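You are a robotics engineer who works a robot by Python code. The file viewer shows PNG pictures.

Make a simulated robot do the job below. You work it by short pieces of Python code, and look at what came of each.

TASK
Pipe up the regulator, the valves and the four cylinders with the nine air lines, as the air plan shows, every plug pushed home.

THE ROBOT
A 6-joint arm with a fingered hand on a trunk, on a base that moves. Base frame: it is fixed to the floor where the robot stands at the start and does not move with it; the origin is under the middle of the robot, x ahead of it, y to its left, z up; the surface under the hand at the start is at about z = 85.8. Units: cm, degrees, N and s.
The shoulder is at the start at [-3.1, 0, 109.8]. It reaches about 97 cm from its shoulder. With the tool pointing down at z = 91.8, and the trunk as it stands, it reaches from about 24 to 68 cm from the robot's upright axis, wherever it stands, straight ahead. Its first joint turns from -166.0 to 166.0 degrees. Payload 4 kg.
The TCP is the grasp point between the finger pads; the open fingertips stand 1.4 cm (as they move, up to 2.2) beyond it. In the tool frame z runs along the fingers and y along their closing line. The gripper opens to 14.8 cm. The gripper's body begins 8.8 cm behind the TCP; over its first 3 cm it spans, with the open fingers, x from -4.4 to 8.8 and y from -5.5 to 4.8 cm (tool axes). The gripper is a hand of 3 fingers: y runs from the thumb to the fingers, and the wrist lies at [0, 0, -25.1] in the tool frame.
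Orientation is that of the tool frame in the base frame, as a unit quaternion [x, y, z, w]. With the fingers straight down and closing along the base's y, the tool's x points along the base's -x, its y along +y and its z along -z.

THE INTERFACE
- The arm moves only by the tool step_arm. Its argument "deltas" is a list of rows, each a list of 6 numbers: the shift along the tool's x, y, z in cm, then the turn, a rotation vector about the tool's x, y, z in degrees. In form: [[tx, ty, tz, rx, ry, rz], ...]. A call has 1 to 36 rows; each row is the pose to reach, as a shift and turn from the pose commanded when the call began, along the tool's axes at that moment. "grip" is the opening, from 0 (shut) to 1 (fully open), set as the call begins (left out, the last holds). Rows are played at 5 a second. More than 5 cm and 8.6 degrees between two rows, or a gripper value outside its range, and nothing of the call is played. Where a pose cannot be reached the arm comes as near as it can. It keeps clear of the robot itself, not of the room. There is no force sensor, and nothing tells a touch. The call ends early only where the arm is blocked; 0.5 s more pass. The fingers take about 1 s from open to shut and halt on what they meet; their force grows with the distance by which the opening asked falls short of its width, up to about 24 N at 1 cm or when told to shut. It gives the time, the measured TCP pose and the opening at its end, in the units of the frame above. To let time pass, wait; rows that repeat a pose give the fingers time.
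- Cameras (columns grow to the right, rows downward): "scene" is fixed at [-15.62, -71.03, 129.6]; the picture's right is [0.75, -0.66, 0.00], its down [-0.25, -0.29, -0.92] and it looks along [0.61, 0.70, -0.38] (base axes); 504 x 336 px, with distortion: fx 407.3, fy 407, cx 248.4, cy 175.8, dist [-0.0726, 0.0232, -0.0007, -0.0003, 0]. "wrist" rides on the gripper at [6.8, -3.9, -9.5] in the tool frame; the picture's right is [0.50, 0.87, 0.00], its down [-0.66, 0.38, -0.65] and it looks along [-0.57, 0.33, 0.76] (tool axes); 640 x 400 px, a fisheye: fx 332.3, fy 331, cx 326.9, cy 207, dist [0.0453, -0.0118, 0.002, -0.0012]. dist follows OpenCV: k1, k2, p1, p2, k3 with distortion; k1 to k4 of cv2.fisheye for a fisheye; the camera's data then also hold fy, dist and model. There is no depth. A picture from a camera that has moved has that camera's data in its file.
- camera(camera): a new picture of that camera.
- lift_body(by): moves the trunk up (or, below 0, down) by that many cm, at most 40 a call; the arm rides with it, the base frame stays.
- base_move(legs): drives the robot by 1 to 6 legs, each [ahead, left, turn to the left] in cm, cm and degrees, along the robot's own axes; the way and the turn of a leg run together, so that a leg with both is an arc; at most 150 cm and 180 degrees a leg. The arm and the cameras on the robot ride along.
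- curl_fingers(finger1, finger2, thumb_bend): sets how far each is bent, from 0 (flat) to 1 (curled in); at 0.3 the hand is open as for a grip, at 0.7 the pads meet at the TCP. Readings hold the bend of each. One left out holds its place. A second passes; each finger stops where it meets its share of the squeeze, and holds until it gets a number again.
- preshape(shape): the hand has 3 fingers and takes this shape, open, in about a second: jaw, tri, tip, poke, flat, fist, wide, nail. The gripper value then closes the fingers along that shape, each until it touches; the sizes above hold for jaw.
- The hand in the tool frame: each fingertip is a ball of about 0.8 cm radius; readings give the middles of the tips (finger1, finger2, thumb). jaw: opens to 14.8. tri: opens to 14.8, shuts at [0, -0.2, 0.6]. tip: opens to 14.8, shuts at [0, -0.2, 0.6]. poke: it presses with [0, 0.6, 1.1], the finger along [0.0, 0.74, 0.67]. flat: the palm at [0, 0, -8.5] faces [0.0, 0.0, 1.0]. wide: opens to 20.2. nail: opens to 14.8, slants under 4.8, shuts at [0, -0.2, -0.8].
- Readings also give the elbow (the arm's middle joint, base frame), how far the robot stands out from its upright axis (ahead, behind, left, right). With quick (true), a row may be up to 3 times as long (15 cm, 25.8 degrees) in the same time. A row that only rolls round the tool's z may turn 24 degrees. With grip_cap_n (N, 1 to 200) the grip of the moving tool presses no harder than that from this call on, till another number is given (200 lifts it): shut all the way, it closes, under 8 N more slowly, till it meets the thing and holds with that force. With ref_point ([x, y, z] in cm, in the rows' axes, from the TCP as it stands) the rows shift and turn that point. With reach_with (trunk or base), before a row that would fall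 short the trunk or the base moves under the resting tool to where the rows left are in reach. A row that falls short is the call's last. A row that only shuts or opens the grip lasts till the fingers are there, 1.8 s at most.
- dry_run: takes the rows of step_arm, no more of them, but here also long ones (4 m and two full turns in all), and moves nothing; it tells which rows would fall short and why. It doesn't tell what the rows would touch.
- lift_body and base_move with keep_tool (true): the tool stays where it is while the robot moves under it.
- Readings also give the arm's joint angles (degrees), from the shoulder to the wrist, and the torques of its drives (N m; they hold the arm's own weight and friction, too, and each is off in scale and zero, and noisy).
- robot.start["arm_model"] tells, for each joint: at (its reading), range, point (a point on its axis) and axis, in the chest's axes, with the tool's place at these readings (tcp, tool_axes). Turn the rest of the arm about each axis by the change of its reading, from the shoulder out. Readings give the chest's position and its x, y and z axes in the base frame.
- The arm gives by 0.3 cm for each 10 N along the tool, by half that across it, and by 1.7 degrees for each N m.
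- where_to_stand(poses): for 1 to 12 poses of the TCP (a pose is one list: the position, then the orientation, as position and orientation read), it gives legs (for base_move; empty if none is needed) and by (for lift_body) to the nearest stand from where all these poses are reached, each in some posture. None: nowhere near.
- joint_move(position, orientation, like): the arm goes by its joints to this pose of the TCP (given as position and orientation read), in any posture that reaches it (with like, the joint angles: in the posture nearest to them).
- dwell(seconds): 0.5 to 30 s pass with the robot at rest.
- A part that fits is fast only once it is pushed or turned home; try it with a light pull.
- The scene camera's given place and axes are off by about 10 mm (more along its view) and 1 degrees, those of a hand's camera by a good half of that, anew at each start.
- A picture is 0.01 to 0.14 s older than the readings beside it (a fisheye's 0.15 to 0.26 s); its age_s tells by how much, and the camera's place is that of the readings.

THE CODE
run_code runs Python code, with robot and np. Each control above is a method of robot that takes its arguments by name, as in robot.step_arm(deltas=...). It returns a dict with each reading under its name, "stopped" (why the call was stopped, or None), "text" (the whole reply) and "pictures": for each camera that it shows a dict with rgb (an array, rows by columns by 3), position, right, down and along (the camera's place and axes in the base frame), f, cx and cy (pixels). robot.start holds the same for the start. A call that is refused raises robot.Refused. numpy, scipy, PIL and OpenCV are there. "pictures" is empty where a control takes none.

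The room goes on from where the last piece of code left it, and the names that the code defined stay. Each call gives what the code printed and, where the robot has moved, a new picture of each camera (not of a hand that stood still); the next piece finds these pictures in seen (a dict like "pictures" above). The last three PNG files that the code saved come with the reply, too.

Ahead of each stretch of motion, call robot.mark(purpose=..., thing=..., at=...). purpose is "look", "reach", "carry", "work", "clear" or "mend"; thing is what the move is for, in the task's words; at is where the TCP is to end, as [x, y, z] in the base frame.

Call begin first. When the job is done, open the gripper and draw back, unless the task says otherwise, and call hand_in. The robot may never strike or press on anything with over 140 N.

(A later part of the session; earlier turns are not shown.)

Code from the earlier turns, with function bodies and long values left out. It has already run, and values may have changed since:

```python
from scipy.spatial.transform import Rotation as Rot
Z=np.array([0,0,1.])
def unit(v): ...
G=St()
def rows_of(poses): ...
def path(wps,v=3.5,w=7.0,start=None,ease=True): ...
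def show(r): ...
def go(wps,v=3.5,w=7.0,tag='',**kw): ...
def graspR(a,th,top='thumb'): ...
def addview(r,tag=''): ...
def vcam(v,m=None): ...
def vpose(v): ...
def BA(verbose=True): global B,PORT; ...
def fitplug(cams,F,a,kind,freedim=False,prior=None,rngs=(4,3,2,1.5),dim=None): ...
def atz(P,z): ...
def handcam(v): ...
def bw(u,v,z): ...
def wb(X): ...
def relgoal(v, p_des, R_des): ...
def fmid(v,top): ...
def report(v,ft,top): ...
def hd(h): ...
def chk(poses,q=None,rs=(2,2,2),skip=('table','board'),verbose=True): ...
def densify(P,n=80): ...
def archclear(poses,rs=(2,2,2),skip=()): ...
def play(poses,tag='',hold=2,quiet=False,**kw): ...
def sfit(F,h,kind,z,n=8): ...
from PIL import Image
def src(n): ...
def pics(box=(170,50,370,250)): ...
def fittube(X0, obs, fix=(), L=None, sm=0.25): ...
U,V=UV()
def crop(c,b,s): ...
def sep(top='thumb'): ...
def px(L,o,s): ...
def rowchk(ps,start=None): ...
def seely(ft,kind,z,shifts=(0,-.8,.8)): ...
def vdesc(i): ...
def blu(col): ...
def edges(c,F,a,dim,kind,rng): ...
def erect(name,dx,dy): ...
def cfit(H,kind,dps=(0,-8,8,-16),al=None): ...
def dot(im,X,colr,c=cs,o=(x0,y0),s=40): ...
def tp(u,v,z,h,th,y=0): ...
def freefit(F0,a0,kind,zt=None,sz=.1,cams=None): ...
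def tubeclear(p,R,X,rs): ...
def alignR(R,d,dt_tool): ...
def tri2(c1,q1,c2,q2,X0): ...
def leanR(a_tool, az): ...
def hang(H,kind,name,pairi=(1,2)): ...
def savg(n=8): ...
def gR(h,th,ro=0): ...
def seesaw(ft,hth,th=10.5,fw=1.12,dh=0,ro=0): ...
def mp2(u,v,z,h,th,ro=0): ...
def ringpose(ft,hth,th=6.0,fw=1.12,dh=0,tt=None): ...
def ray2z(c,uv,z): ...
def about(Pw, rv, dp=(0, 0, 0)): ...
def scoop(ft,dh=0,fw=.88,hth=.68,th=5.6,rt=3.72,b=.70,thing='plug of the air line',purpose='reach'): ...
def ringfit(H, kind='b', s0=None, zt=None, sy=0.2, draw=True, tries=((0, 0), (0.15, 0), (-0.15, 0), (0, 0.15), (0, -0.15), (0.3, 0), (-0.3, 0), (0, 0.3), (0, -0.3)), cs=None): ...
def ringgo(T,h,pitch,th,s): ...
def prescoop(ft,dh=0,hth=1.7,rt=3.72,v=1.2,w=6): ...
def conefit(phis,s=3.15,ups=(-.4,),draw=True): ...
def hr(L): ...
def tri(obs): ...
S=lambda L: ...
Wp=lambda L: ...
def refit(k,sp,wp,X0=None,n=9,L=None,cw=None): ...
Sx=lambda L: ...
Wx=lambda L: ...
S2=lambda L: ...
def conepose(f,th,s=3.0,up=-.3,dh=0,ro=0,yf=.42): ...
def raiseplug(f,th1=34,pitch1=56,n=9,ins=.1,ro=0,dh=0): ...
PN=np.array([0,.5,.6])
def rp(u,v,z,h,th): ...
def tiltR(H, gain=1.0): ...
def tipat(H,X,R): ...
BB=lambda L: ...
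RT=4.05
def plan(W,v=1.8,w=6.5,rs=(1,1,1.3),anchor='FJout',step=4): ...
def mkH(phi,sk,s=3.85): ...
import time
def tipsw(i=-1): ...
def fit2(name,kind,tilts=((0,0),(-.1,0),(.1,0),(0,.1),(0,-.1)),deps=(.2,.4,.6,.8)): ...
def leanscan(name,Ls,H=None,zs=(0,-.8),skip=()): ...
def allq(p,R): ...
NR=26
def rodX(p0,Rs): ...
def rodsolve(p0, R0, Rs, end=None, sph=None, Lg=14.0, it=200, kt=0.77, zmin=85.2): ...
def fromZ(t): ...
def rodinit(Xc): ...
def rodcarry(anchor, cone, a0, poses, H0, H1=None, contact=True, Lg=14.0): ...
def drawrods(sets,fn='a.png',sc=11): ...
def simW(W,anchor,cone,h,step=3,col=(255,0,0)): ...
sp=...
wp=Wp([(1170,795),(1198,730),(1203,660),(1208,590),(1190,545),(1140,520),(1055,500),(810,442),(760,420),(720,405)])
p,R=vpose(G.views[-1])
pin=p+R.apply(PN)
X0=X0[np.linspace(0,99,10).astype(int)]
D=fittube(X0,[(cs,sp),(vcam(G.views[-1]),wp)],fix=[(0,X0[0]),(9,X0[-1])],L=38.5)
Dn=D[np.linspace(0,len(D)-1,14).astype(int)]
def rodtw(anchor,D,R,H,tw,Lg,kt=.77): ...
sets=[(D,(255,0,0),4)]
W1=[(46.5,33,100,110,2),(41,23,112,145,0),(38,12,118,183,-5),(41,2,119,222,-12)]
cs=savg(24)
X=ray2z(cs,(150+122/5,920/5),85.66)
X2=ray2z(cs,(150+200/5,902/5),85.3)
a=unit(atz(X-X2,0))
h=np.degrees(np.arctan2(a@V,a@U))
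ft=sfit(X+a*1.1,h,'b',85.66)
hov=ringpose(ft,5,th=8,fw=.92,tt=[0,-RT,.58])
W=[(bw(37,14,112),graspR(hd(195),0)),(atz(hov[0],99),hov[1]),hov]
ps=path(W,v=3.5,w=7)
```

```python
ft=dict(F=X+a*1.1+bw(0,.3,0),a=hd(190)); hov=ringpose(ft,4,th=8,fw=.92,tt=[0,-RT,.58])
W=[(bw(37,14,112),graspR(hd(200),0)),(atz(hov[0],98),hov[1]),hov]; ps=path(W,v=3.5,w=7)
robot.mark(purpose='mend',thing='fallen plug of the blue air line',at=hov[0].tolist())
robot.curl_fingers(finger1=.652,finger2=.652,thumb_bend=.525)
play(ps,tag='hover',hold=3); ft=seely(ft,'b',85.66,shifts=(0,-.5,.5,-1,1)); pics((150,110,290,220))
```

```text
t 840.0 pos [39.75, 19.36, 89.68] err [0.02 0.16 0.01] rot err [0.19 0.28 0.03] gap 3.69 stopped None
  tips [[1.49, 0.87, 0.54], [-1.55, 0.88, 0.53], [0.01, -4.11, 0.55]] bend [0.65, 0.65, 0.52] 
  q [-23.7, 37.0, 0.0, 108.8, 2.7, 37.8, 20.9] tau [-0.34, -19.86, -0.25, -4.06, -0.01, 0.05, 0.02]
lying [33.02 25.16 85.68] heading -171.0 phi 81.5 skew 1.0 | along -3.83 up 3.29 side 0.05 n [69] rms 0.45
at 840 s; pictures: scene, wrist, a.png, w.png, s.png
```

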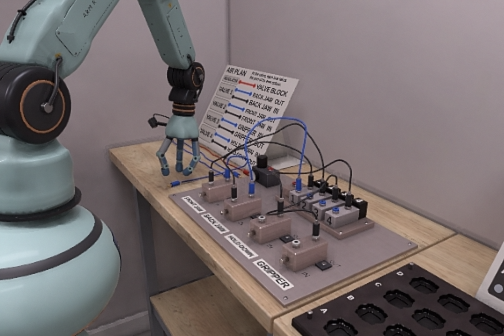

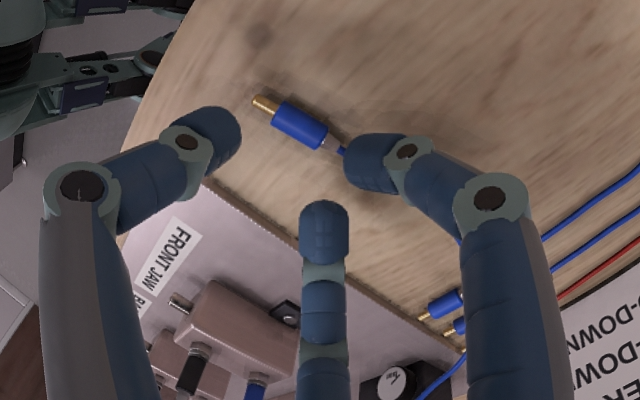

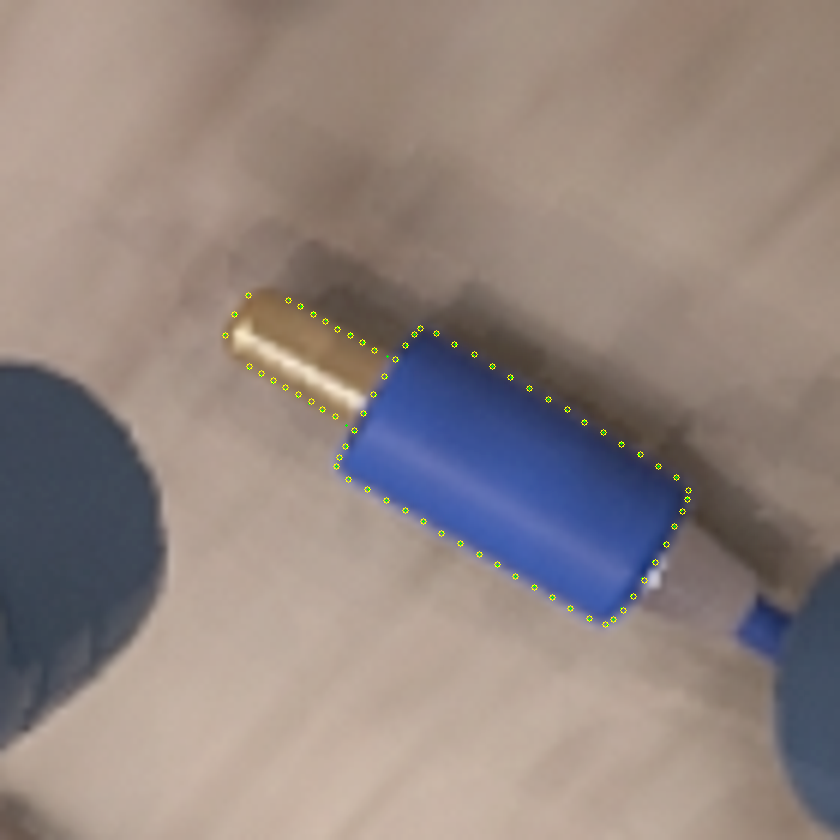

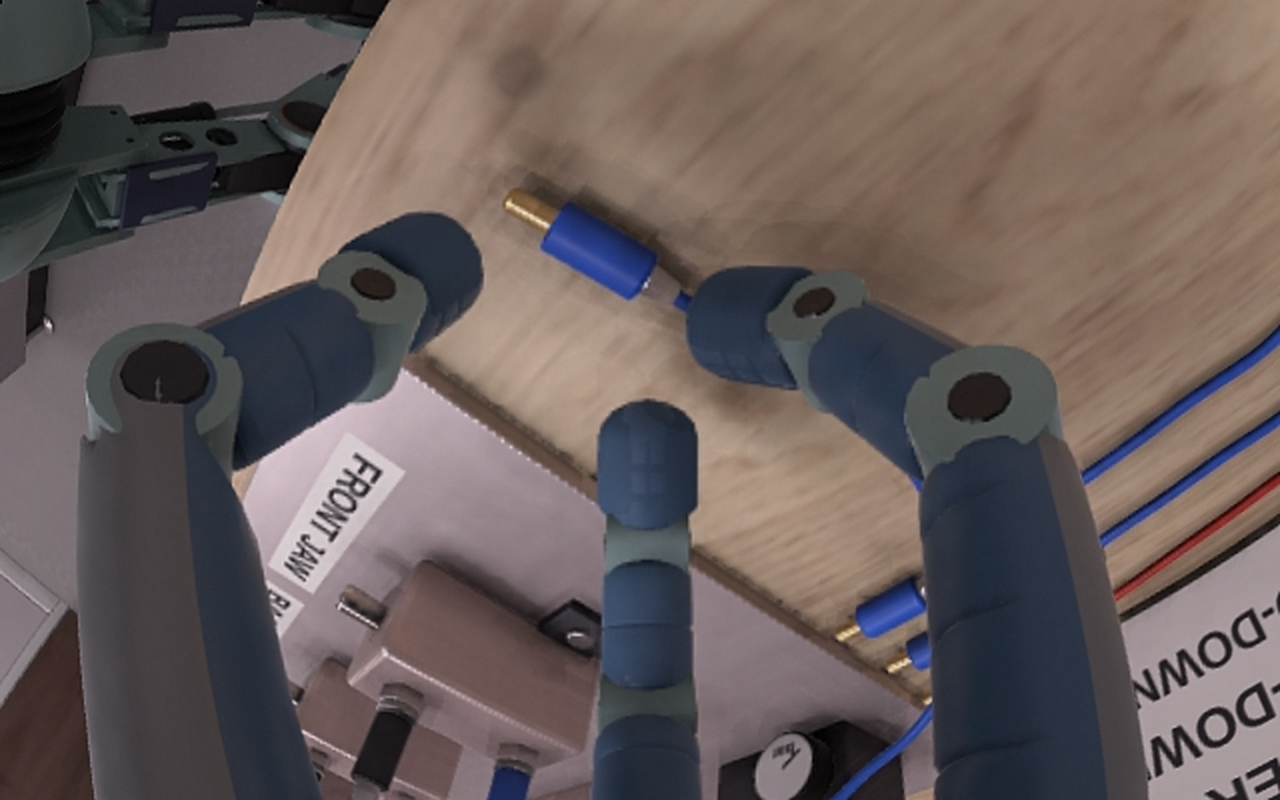

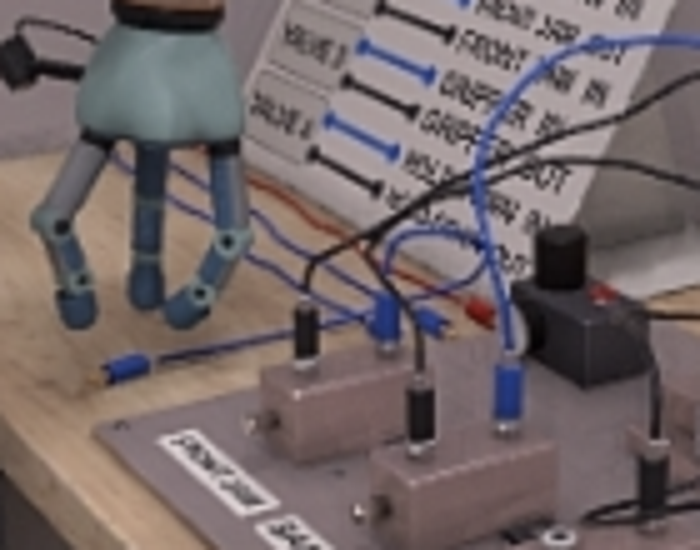

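```python
idx=[i for i,v in enumerate(G.views) if v.get('tag')=='scoop']; print(idx,len(G.views))
def conefit_v(vw,phis,s,ups):
    ch=handcam(vw); mid=fmid(vw,'thumb'); best=None
    for phi in phis:
        for up in ups:
            for ds in (0,-.3,.3):
                a=np.array([0,-np.sin(np.radians(phi)),np.cos(np.radians(phi))]); u_=np.array([0,-a[2],a[1]])
                f=fitplug([ch],mid+a*(s+ds)-u_*up,a,'b',prior=lambda F,a:np.repeat([((F-a*s)[0]-mid[0]-.03)/.1,a[0]/.08],4),rngs=(4,3,2,1.5)); sc=f['n'][0]**1.3/(.5+f['rms'])
                if best is None or sc>best[0]: best=(sc,f)
    return best[1]
for i in idx[-6:]:
    vw=G.views[i]; f=conefit_v(vw,(60,70,80),3.6,(-.1,)); T=tipsw(i); print(i,np.round(T[:,2],2),'sep %.2f'%np.linalg.norm(T[0]-T[1]),np.round(wb(T[2])[:2]),report(vw,f,'thumb'),[ (G.views[j].get('tag'),round(float(np.linalg.norm(G.views[j]['tips'][0]-G.views[j]['tips'][1])),2)) for j in range(i+1,min(i+5,len(G.views)))])
```

```text
[105, 108, 341, 347, 376, 392] 397
105 [99.9  96.69 96.75] sep 5.25 [ 38. -14.] phi 60.0 skew -0.0 | along -3.60 up -0.10 side 0.03 n [0] rms 0.00 [('ring', 2.75), ('lift', 2.72), ('scoop', 4.57), ('ring', 0.81)]
108 [97.61 94.93 94.99] sep 4.57 [ 32. -23.] phi 60.0 skew -0.0 | along -3.60 up -0.10 side 0.03 n [0] rms 0.00 [('ring', 0.81), ('ring', 2.05), ('ring', 1.86), ('ring', 1.93)]
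341 [86.07 86.12 86.42] sep 1.09 [33. 34.] phi 57.8 skew -1.3 | along -2.79 up -0.98 side -0.03 n [37] rms 0.35 [('raise', 1.37), ('ring', 2.04), ('seat', 2.04), ('open', 3.04)]
347 [85.92 85.97 86.32] sep 1.60 [32. 35.] phi 70.8 skew 0.1 | along -3.24 up -0.32 side 0.11 n [49] rms 0.50 [('raise', 1.72), ('thumb', 1.6), ('tight', 1.21), ('carry', 1.4)]
376 [85.87 85.88 86.46] sep 1.93 [46. 20.] phi 79.0 skew 1.9 | along -3.74 up -0.05 side 0.07 n [49] rms 0.39 [('lift', 1.72), ('thumb', 1.72), ('carry', 1.69), ('over', 1.69)]
392 [85.97 86.02 86.5 ] sep 1.83 [47. 43.] phi 80.8 skew 0.3 | along -3.60 up 0.10 side 0.04 n [52] rms 0.43 [('lift', 1.83), ('rest', 1.83), ('carry', 1.83), ('hover', 3.04)]
at 840 s; pictures: none, as the robot has not moved
```

```python
g=relgoal(G.views[-1],*ringpose(ft,1.6,th=7,fw=.88,tt=[0,-RT,.58])); go([g],v=1.2,w=4,tag='hover',hold=3,quiet=True); ft=seely(ft,'b',85.66,shifts=(0,-.3,.3))
ft['F'][2]=85.67
scoop(ft,fw=.82,hth=.72,th=6.5,rt=RT+.03,b=.698,thing='fallen plug of the blue air line',purpose='mend')
f=conefit((70,80),3.7,(-.1,))
```

```text
lying [32.95 25.2  85.7 ] heading -170.8 phi 82.9 skew -0.3 | along -4.00 up 1.01 side 0.06 n [62] rms 0.43
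842.6 None
t 843.9 pos [40.08, 19.44, 86.74] err [0.06 0.17 0.2 ] rot err [ 0.03  0.48 -0.37] gap 3.17 stopped None
  tips [[1.01, 0.53, 0.57], [-0.68, 0.46, 0.73], [-0.03, -4.06, 0.43]] bend [0.68, 0.69, 0.52] 
  q [-23.8, 40.5, 0.0, 108.6, 2.0, 33.2, 22.7] tau [-1.02, -18.41, 0.02, -3.4, -0.02, -0.16, 0.03]
sep 1.7
[array([36.61, 26.83, 86.01]), array([36.78, 25.14, 85.87]), array([32.28, 25.1 , 86.71])]
phi 82.3 skew -1.9 | along -3.81 up 0.16 side 0.02 n [49] rms 0.37 axis pt [ 0.16 -0.29  0.92]
at 844 s; pictures: scene, wrist, a.png
```

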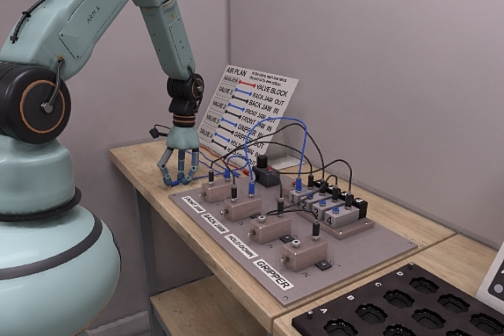

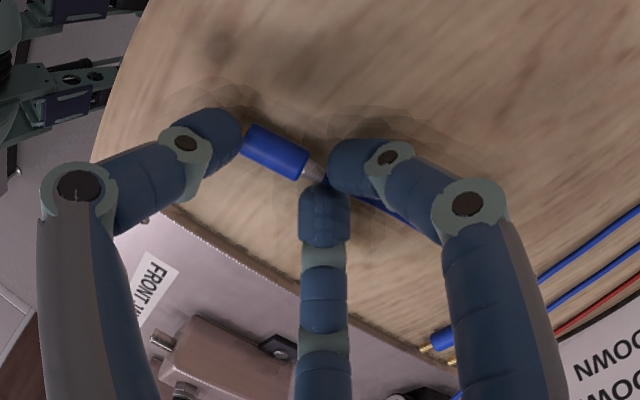

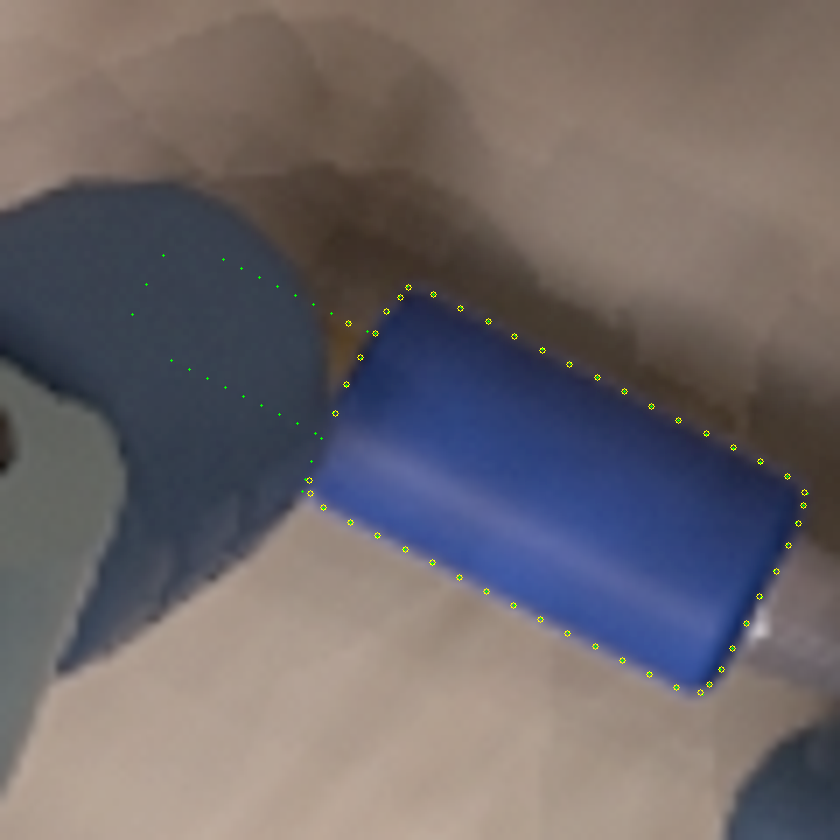

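```python
robot.curl_fingers(finger1=.652,finger2=.652)
go([(G.p+Z*.75+hd(190)*.18,G.R)],v=.8,tag='hover',hold=3,quiet=True); print(G.views[-1]['tips']); ft=seely(ft,'b',85.66,shifts=(0,-.3,.3)); print([np.round(wb(t),2) for t in tipsw()])
```

```text
[[ 1.55  0.82  0.66]
 [-1.55  0.85  0.55]
 [-0.04 -4.13  0.63]]
lying [32.96 25.34 85.69] heading -167.5 phi 83.4 skew -3.6 | along -3.90 up 0.89 side 0.34 n [62] rms 0.35
[array([36.58, 27.38, 86.52]), array([37.1 , 24.33, 86.63]), array([31.97, 25.06, 87.14])]
at 846 s; pictures: scene, wrist, a.png
```

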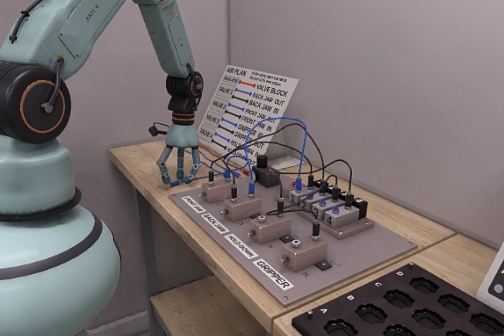

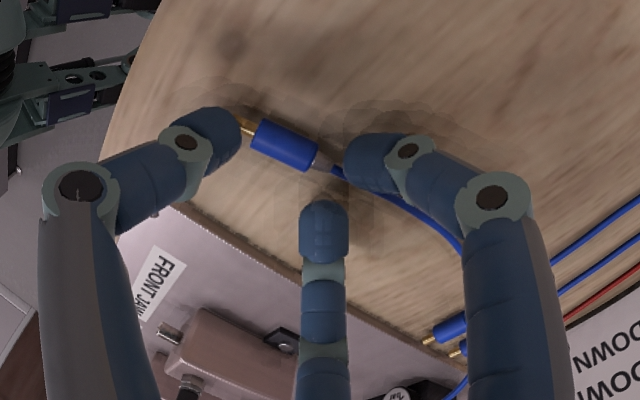

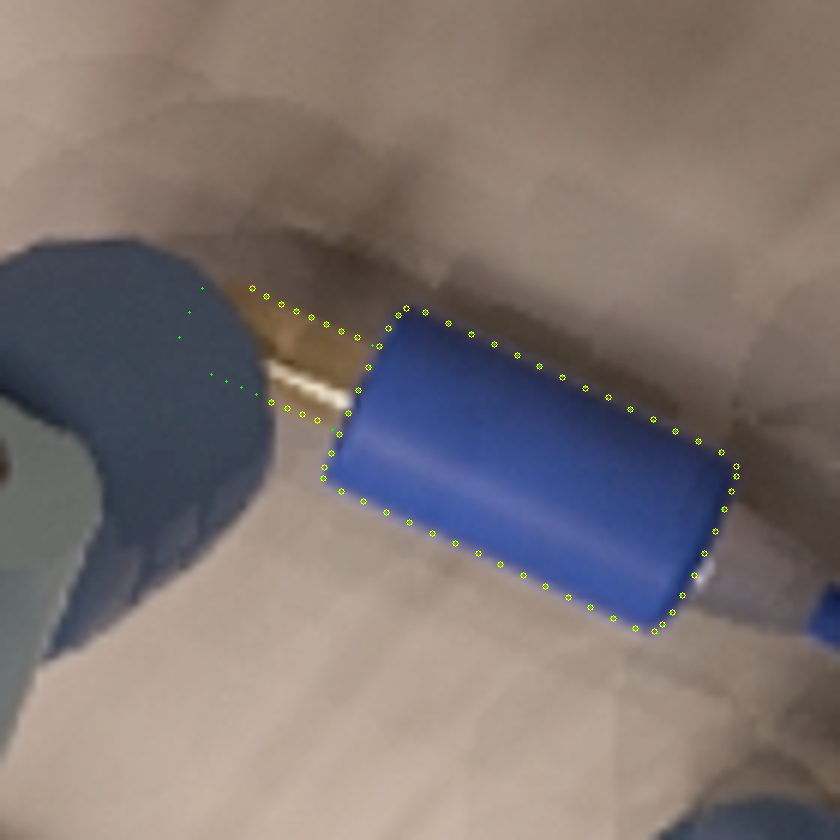

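```python
def scoop2(ft,fw=.88,hth=.73,th=6.5,b=.698,drift=.11,z=85.67,**kw):
    f=dict(ft); F=np.array(ft['F']); F[2]=z; f['F']=F-unit(atz(F,0))*drift; rt=-G.views[-1]['tips'][2][1]
    scoop(f,fw=fw,hth=hth,th=th,rt=rt,b=b,**kw)
scoop2(ft,thing='fallen plug of the blue air line',purpose='mend')
f=conefit((70,80),3.7,(-.1,))
```

```text
847.7 None
t 849.0 pos [39.92, 19.54, 86.77] err [0.05 0.02 0.25] rot err [ 0.05  0.16 -0.04] gap 3.3 stopped None
  tips [[1.0, 0.5, 0.54], [-0.54, 0.32, 0.72], [-0.01, -4.2, 0.57]] bend [0.68, 0.7, 0.51] 
  q [-24.4, 40.3, 0.0, 109.0, 0.7, 32.7, 20.6] tau [-1.11, -18.24, 0.08, -2.48, 0.04, 0.01, 0.05]
sep 1.56
[array([36.33, 26.95, 86.04]), array([36.48, 25.4 , 85.89]), array([32.  , 24.93, 86.53])]
phi 85.7 skew -1.9 | along -3.69 up 0.43 side 0.06 n [54] rms 0.47 axis pt [ 0.27 -0.25  1.12]
at 849 s; pictures: scene, wrist, a.png
```

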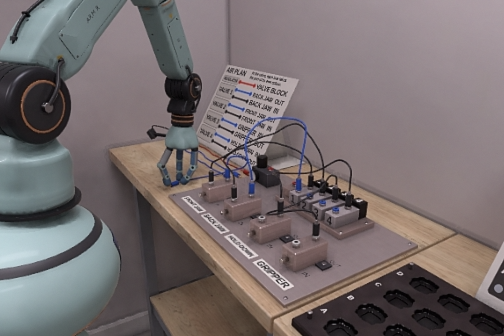

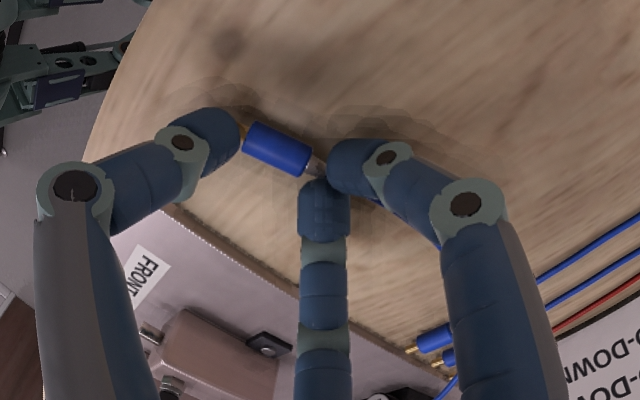

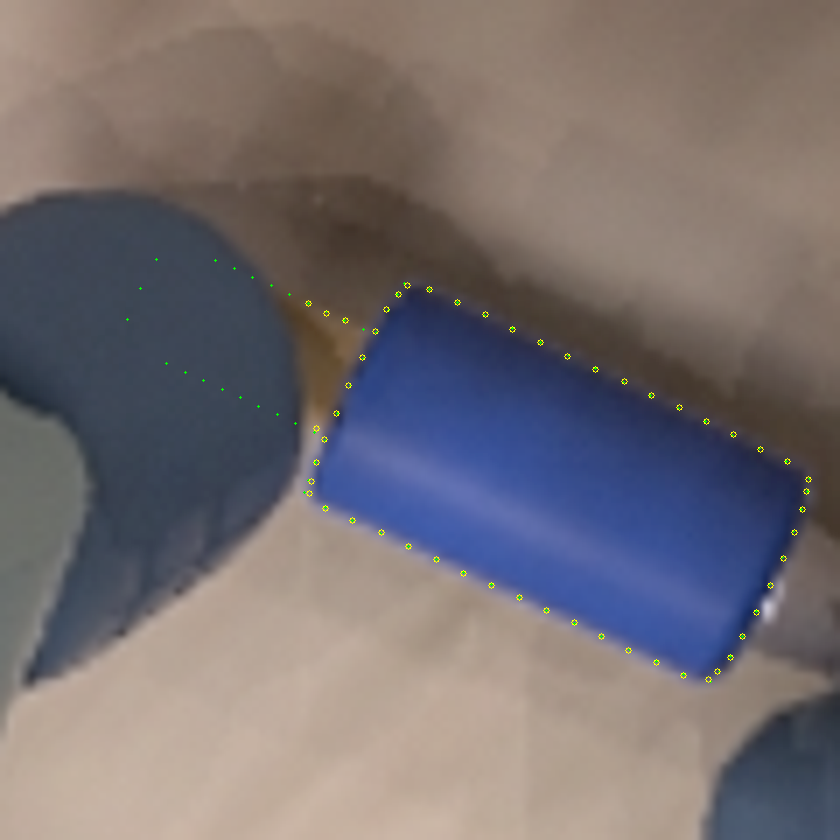

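```python
robot.curl_fingers(finger1=.655,finger2=.655)
go([(G.p+Z*.8,G.R)],v=.8,tag='hover',hold=3,quiet=True); print(G.views[-1]['tips']); ft=seely(ft,'b',85.66,shifts=(0,-.3,.3)); print([np.round(wb(t),2) for t in tipsw()])
scoop2(ft,fw=.88,hth=.68,th=5.4,drift=.06,thing='fallen plug of the blue air line',purpose='mend')
f=conefit((70,80),3.7,(-.1,))
```

```text
[[ 1.47  0.94  0.59]
 [-1.48  0.88  0.53]
 [-0.03 -4.1   0.6 ]]
lying [33.05 25.37 85.68] heading -165.9 phi 83.3 skew -1.4 | along -3.86 up 1.04 side 0.31 n [66] rms 0.35
[array([36.56, 27.45, 86.71]), array([37.16, 24.57, 86.79]), array([32.01, 24.89, 87.26])]
853.3 None
t 854.6 pos [39.97, 19.97, 86.69] err [-0.07  0.18  0.23] rot err [ 0.07  0.15 -0.04] gap 3.26 stopped None
  tips [[0.49, 0.49, 0.62], [-1.1, 0.68, 0.49], [0.07, -4.23, 0.59]] bend [0.7, 0.67, 0.51] 
  q [-24.8, 40.2, 0.0, 109.6, 0.3, 31.2, 20.1] tau [-0.32, -18.97, 0.02, -3.78, -0.03, 0.09, 0.04]
sep 1.61
[array([36.45, 26.87, 85.88]), array([37.03, 25.37, 85.99]), array([32.  , 25.31, 86.35])]
phi 67.8 skew 2.6 | along -3.53 up -0.69 side 0.10 n [51] rms 0.34 axis pt [-0.18 -0.16  0.11]
at 855 s; pictures: scene, wrist, a.png
```

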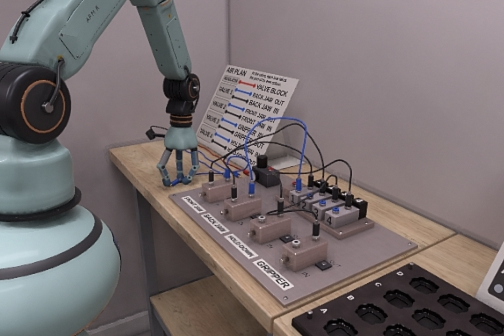

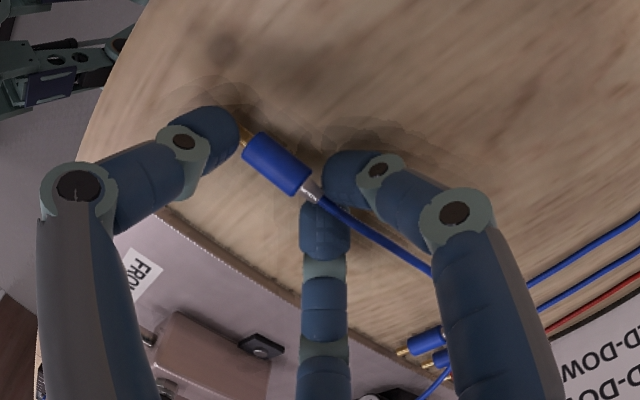

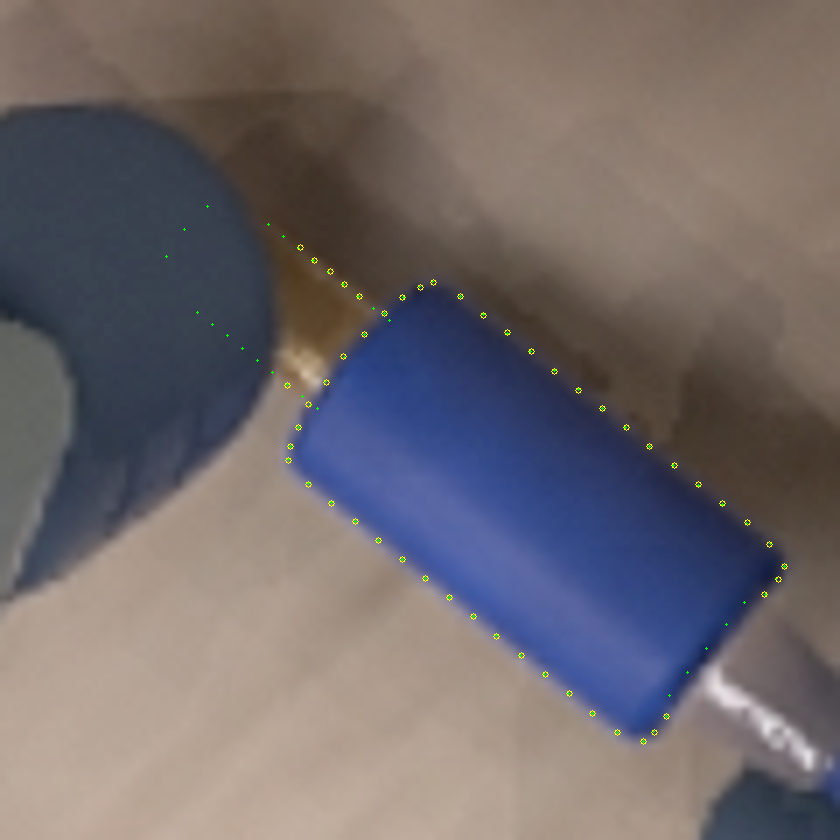

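```python
r=robot.curl_fingers(finger1=.668,finger2=.672); G.r=r; addview(r,'part'); show(r); print([np.round(wb(t),2) for t in tipsw()])
f=conefit((70,78),3.55,(-.4,))
```

```text
t 855.6 pos [39.97, 19.96, 86.69] err [-0.07  0.17  0.23] rot err [ 0.07  0.15 -0.04] gap 3.65 stopped None
  tips [[1.13, 0.86, 0.66], [-1.22, 0.64, 0.55], [-0.02, -4.11, 0.6]] bend [0.67, 0.67, 0.52] 
  q [-24.8, 40.2, 0.0, 109.6, 0.3, 31.3, 20.1] tau [-0.3, -19.5, -0.11, -3.98, 0.01, 0.08, 0.02]
[array([36.65, 27.57, 85.81]), array([37.02, 25.24, 85.94]), array([32.14, 25.25, 86.33])]
phi 68.9 skew 0.6 | along -3.66 up -0.73 side -0.04 n [49] rms 0.33 axis pt [-0.08 -0.13  0.16]
at 856 s; pictures: scene, wrist, a.png
```

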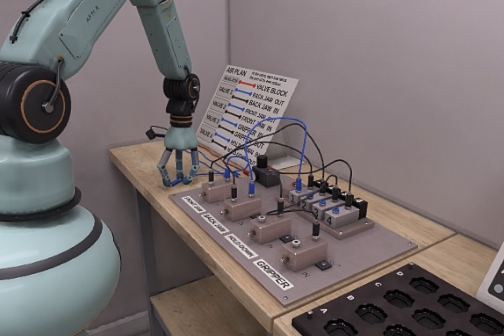

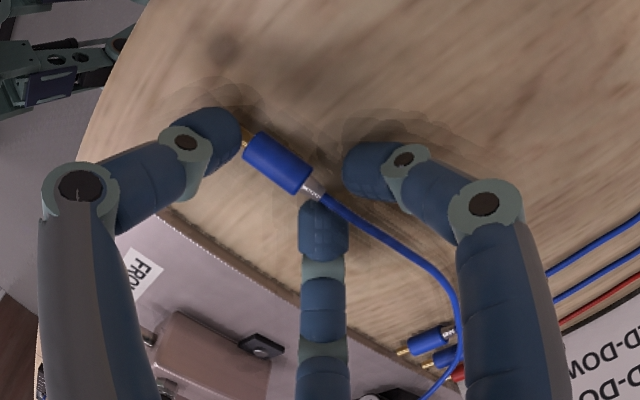

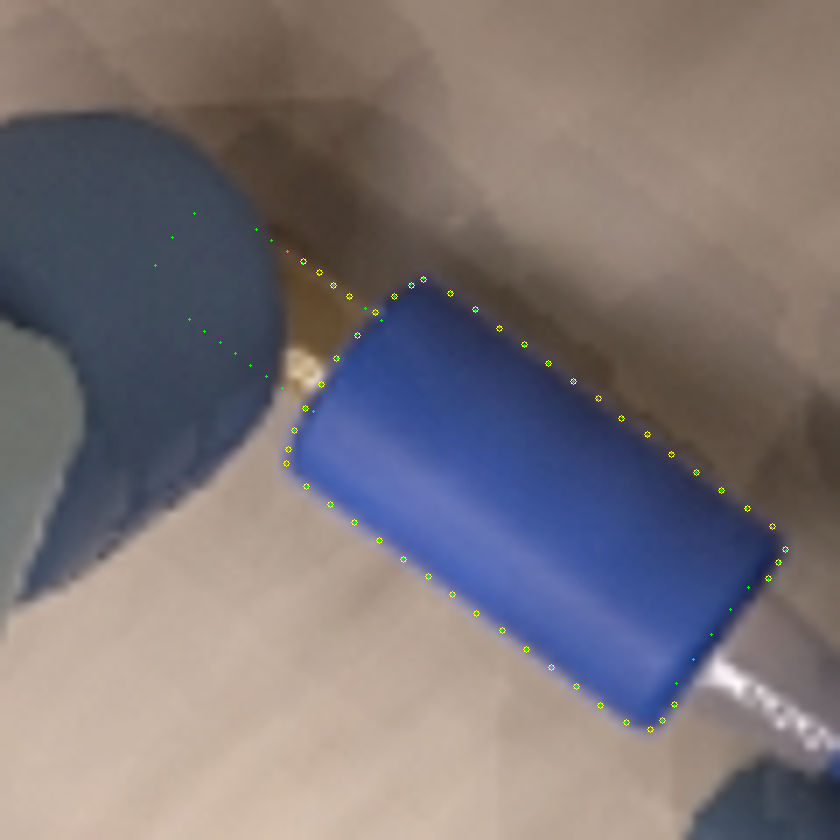

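```python
def lineoff(f,fl=(0,.48,.63)):
    d=np.array(fl)-f['F']; a=f['a']; s=-d@a; u_=np.array([0,-a[2],a[1]]); e=d+a*s
    print('closed f-line: s %.2f up %.2f side %.2f'%(s,e@u_,e[0])); return s,e@u_,e[0]
def pitchthumb(deg,dz=0):
    t=np.array(G.views[-1]['tips'][2]); T=G.p+G.R.apply(t); R=G.R*Rot.from_euler('x',deg,degrees=True); return T-R.apply(t)+Z*dz,R
s,up,sd=lineoff(f)
g=pitchthumb(-np.degrees((-.12-up)/4.6),dz=.06); print('f-line rises',(g[0]+g[1].apply(PN)-G.p-G.R.apply(PN))[2])
assert (g[0]+g[1].apply(PN)-G.p-G.R.apply(PN))[2]>0
go([g],v=.6,w=3,tag='pitch',hold=2); print([np.round(wb(t),2) for t in tipsw()]); f=conefit((74,80),3.7,(-.1,)); lineoff(f)
```

```text
closed f-line: s 3.40 up -0.66 side 0.08
f-line rises 0.5996320838718954
t 856.9 pos [40.01, 19.99, 87.3] err [0.02 0.2  0.3 ] rot err [ 0.21  0.14 -0.03] gap 3.65 stopped None
  tips [[1.13, 0.86, 0.66], [-1.22, 0.64, 0.55], [0.02, -4.07, 0.51]] bend [0.67, 0.67, 0.51] 
  q [-26.2, 37.2, 0.0, 115.4, -6.0, 22.3, 27.0] tau [-0.7, -18.2, -0.37, -4.03, -0.08, -0.03, 0.09]
[array([36.74, 27.58, 86.52]), array([37.11, 25.25, 86.61]), array([32.24, 25.29, 86.54])]
phi 83.2 skew 1.3 | along -3.78 up 0.35 side -0.01 n [59] rms 0.37 axis pt [-0.03  0.01  1.04]
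closed f-line: s 3.51 up 0.35 side 0.04
at 857 s; pictures: scene, wrist, a.png
```

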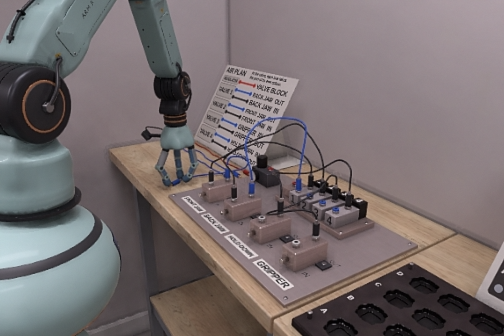

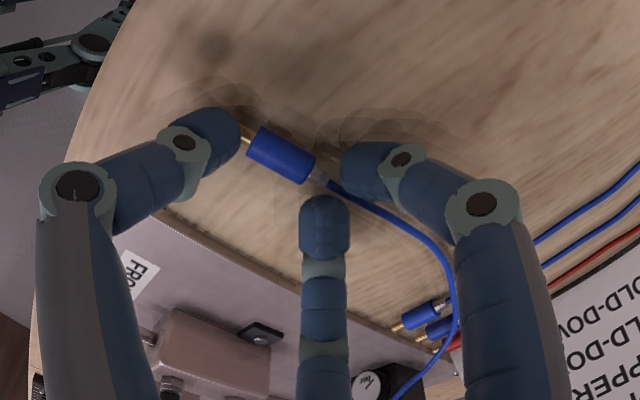

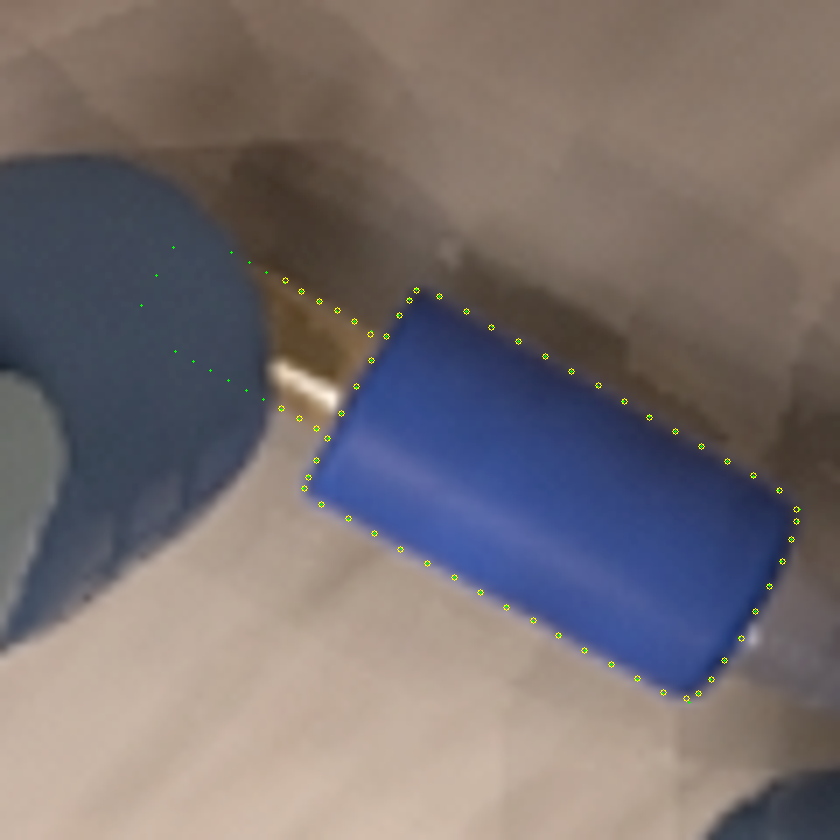

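```python
g=pitchthumb(3.6,dz=-.03); print('f-line rises',(g[0]+g[1].apply(PN)-G.p-G.R.apply(PN))[2])
go([g],v=.6,w=3,tag='pitch',hold=2); print([np.round(wb(t),2) for t in tipsw()]); f=conefit((74,80),3.7,(-.1,)); s,up,sd=lineoff(f)
```

```text
f-line rises -0.3170716057001661
t 858.5 pos [40.07, 19.94, 86.8] err [0.05 0.15 0.08] rot err [-0.13  0.09 -0.04] gap 3.52 stopped None
  tips [[1.13, 0.86, 0.66], [-1.22, 0.64, 0.55], [-0.01, -3.97, 0.56]] bend [0.67, 0.67, 0.53] 
  q [-25.5, 38.9, 0.0, 112.1, -2.4, 27.2, 23.1] tau [-0.31, -19.1, -0.16, -3.86, -0.08, -0.22, 0.05]
[array([36.7 , 27.59, 86.07]), array([37.07, 25.25, 86.2 ]), array([32.3 , 25.3 , 86.36])]
phi 74.9 skew 0.7 | along -3.62 up -0.32 side 0.02 n [56] rms 0.33 axis pt [-0.01  0.07  0.45]
closed f-line: s 3.35 up -0.28 side 0.02
at 859 s; pictures: scene, wrist, a.png
```

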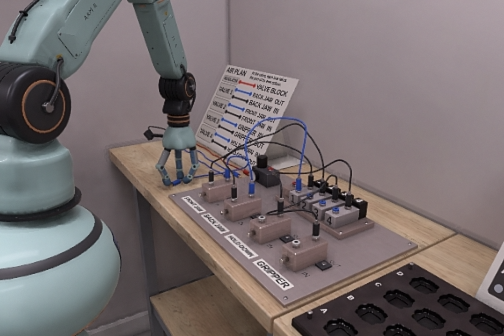

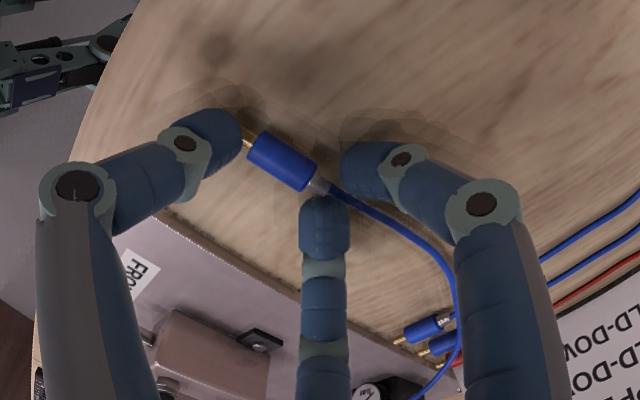

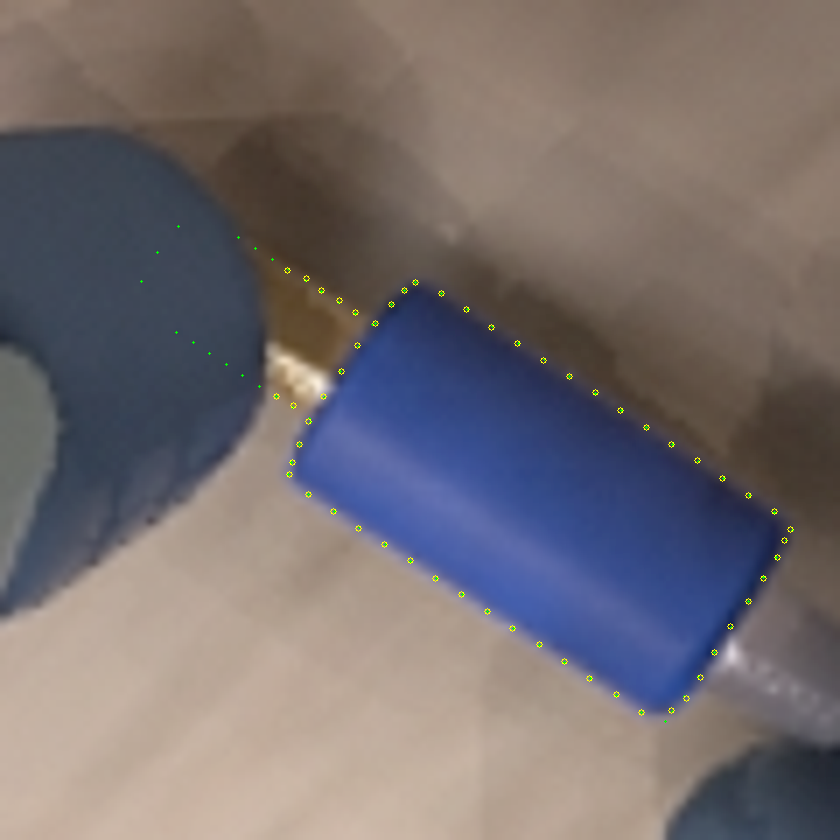

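```python
g=pitchthumb(-1.3,dz=.02); go([g],v=.6,w=3,tag='pitch',hold=2,quiet=True); print([np.round(wb(t),2) for t in tipsw()]); f=conefit((76,80),3.6,(-.1,)); s,up,sd=lineoff(f)
if -.21<up<-.02:
    r=robot.curl_fingers(finger1=.698,finger2=.698); G.r=r; addview(r,'scoop'); show(r); print(sep()); f=conefit((76,80),3.45,(-.1,))
```

```text
[array([36.65, 27.68, 86.24]), array([37.1 , 25.26, 86.26]), array([32.11, 25.3 , 86.39])]
phi 84.0 skew 0.7 | along -3.21 up 0.49 side -0.10 n [67] rms 0.58 axis pt [-0.09  0.56  1.07]
closed f-line: s 2.97 up 0.45 side 0.09
at 861 s; pictures: scene, wrist, a.png
```

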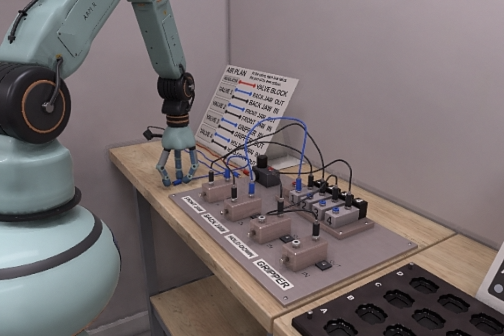

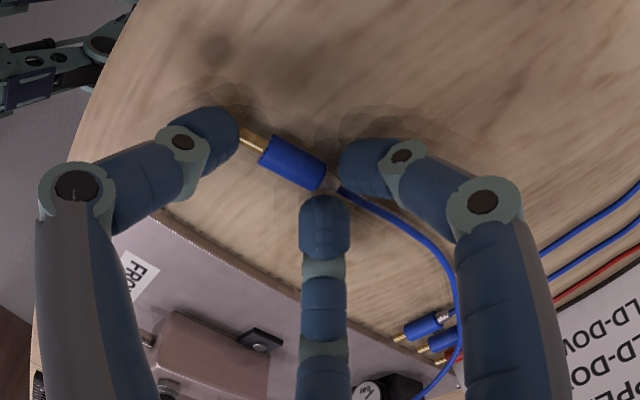

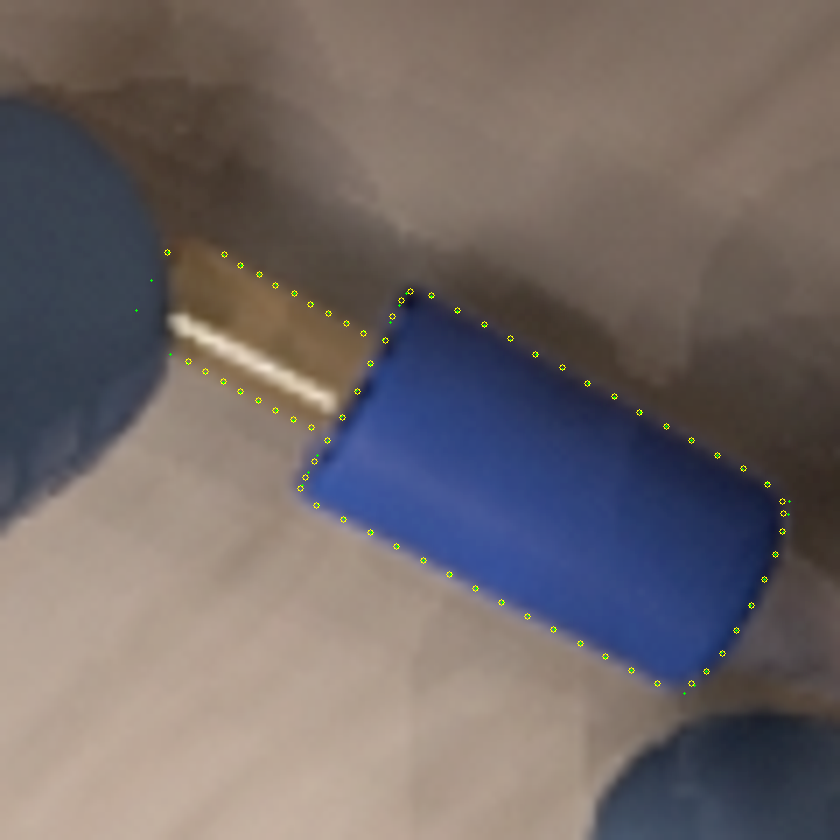

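```python
def quickfit(phi=75,s=3.9):
    ch=handcam(G.views[-1]); a=np.array([0,-np.sin(np.radians(phi)),np.cos(np.radians(phi))]); best=None
    for up in (-.15,.35):
        u_=np.array([0,-a[2],a[1]]); a_=Rot.from_euler('x',-(up+.15)/3.7).apply(a); F=np.array([0,.48,.63])+a*3.7+u_*.15
        f=fitplug([ch],F,a_,KIND,prior=lambda F,a:np.repeat([(F-a*3.5)[0]/.25,a[0]/.1],4),rngs=(5,3,2,1.5)); sc=f['n'][0]**1.3/(.5+f['rms'])
        if best is None or sc>best[0]: best=(sc,f)
    return best[1]
KIND='b'
def scoop3(ft,fw=.9,zt=86.27,th=-1.3,b=.698,drift=.06,dz=0,thing='plug of the air line',purpose='reach',ro=0):
    vw=G.views[-1]; F=np.array(ft['F']); F=F-unit(atz(F,0))*drift; a=unit(atz(ft['a'],0)); t=np.array(vw['tips'][2]); t[0]=0
    R=Rot.from_rotvec(a*np.radians(ro))*graspR(a,th)
    pA=relgoal(vw,atz(F+a*fw,87.0+dz)-R.apply(t),R); pB=relgoal(vw,atz(F+a*fw,zt+dz)-R.apply(t),R)
    robot.mark(purpose=purpose,thing=thing,at=pB[0].tolist())
    play(path([pA],v=.6,w=4,ease=False)+[pA,((pA[0]+pB[0])/2,pB[1]),pB],tag='tip',hold=0,quiet=True)
    t0=time.time(); f=quickfit(); s,up,sd=lineoff(f); print('phi %.1f'%np.degrees(np.arctan2(-f['a'][1],f['a'][2])),f['n'],'%.2f'%f['rms'],'fit %.2f s'%(time.time()-t0),np.round(tipsw()[:,2],2),G.r['time_s'])
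    if not -.26<up<-.02 and abs(up)<.7:
        g=pitchthumb(-np.degrees((-.13-up)/4.7)); r=robot.step_arm(deltas=rows_of([g])); G.p,G.R=g; print('pitched')
    r=robot.curl_fingers(finger1=b,finger2=b); G.r=r; addview(r,'scoop'); show(r); print('sep',sep(),np.round(tipsw()[:,2],2))
    return conefit((72,80),3.65,(-.1,))
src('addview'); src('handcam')
go([(G.p+Z*.75+hd(15)*.1,G.R)],v=.8,tag='hover',hold=1,quiet=True); r=robot.curl_fingers(finger1=.662,finger2=.662,thumb_bend=.513); G.r=r; addview(r,'hover'); print(G.views[-1]['tips'])
ft=seely(dict(F=bw(33.5,25.5,85.66),a=hd(194)),'b',85.66,shifts=(0,-.3,.3)); print([np.round(wb(t),2) for t in tipsw()])
```

```text
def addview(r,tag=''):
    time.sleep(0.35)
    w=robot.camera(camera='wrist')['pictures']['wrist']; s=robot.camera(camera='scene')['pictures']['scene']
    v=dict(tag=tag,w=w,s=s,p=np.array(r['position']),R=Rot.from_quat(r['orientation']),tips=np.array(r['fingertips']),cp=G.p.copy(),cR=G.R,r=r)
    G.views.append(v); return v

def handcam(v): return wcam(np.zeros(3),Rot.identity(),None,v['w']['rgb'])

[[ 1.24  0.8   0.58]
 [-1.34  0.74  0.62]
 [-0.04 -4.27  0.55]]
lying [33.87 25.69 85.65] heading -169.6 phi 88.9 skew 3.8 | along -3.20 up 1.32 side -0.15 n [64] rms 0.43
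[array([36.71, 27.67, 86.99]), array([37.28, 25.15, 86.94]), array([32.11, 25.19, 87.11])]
at 862 s; pictures: scene, wrist, a.png
```

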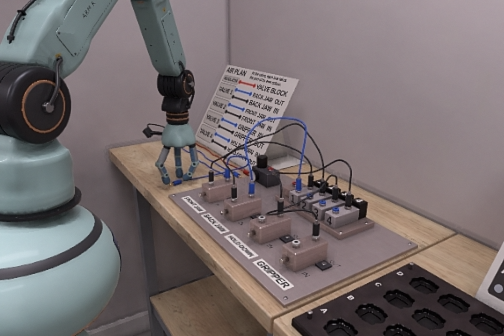

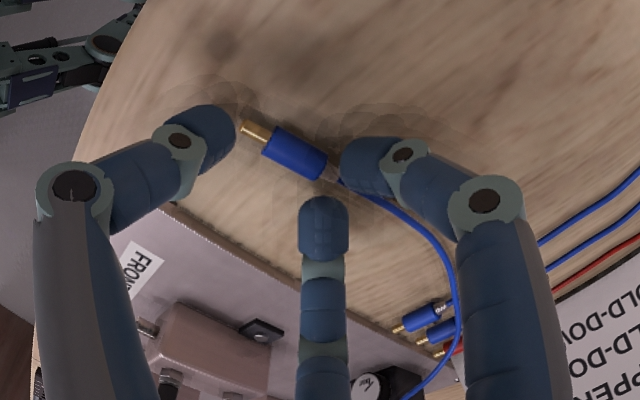

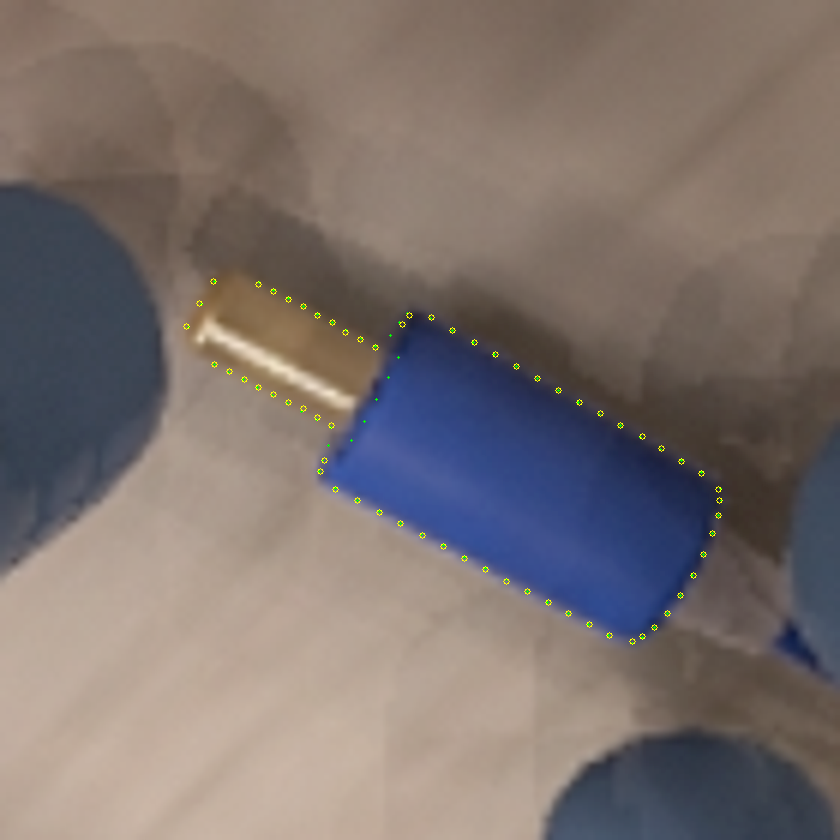

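```python
c=vcam(G.views[-1]); q=fitplug([c],ft['F']+ft['a']*.1,unit(ft['a']-Z*.05),'b',prior=lambda F,a:np.repeat((F[2]-85.67)/.06,4),rngs=(4,3,2,1.5)); print(wb(q['F']),wb(q['a']),q['n'],q['rms'])
f=scoop3(q,thing='fallen plug of the blue air line',purpose='mend')
```

```text
[33.87 25.69 85.64] [-0.97 -0.22 -0.07] [65] 0.48921682520305426
closed f-line: s 3.89 up -0.41 side -0.02
phi 74.7 [47] 0.35 fit 0.82 s [86.44 86.4  86.35] 863.9
pitched
t 866.0 pos [41.01, 20.02, 87.26] err [0.1  0.25 0.09] rot err [ 0.33  0.24 -0.18] gap 3.68 stopped None
  tips [[0.88, 0.49, 0.59], [-0.81, 0.52, 0.6], [-0.02, -4.63, 0.39]] bend [0.69, 0.69, 0.47] 
  q [-26.4, 36.8, 0.0, 116.4, -11.6, 18.8, 34.3] tau [-0.36, -18.88, -0.13, -3.53, -0.13, -0.15, 0.07]
sep 1.69 [86.65 86.64 86.41]
phi 80.8 skew 0.7 | along -3.60 up 0.20 side 0.07 n [61] rms 0.53 axis pt [ 0.11 -0.06  0.89]
at 866 s; pictures: scene, wrist, a.png
```

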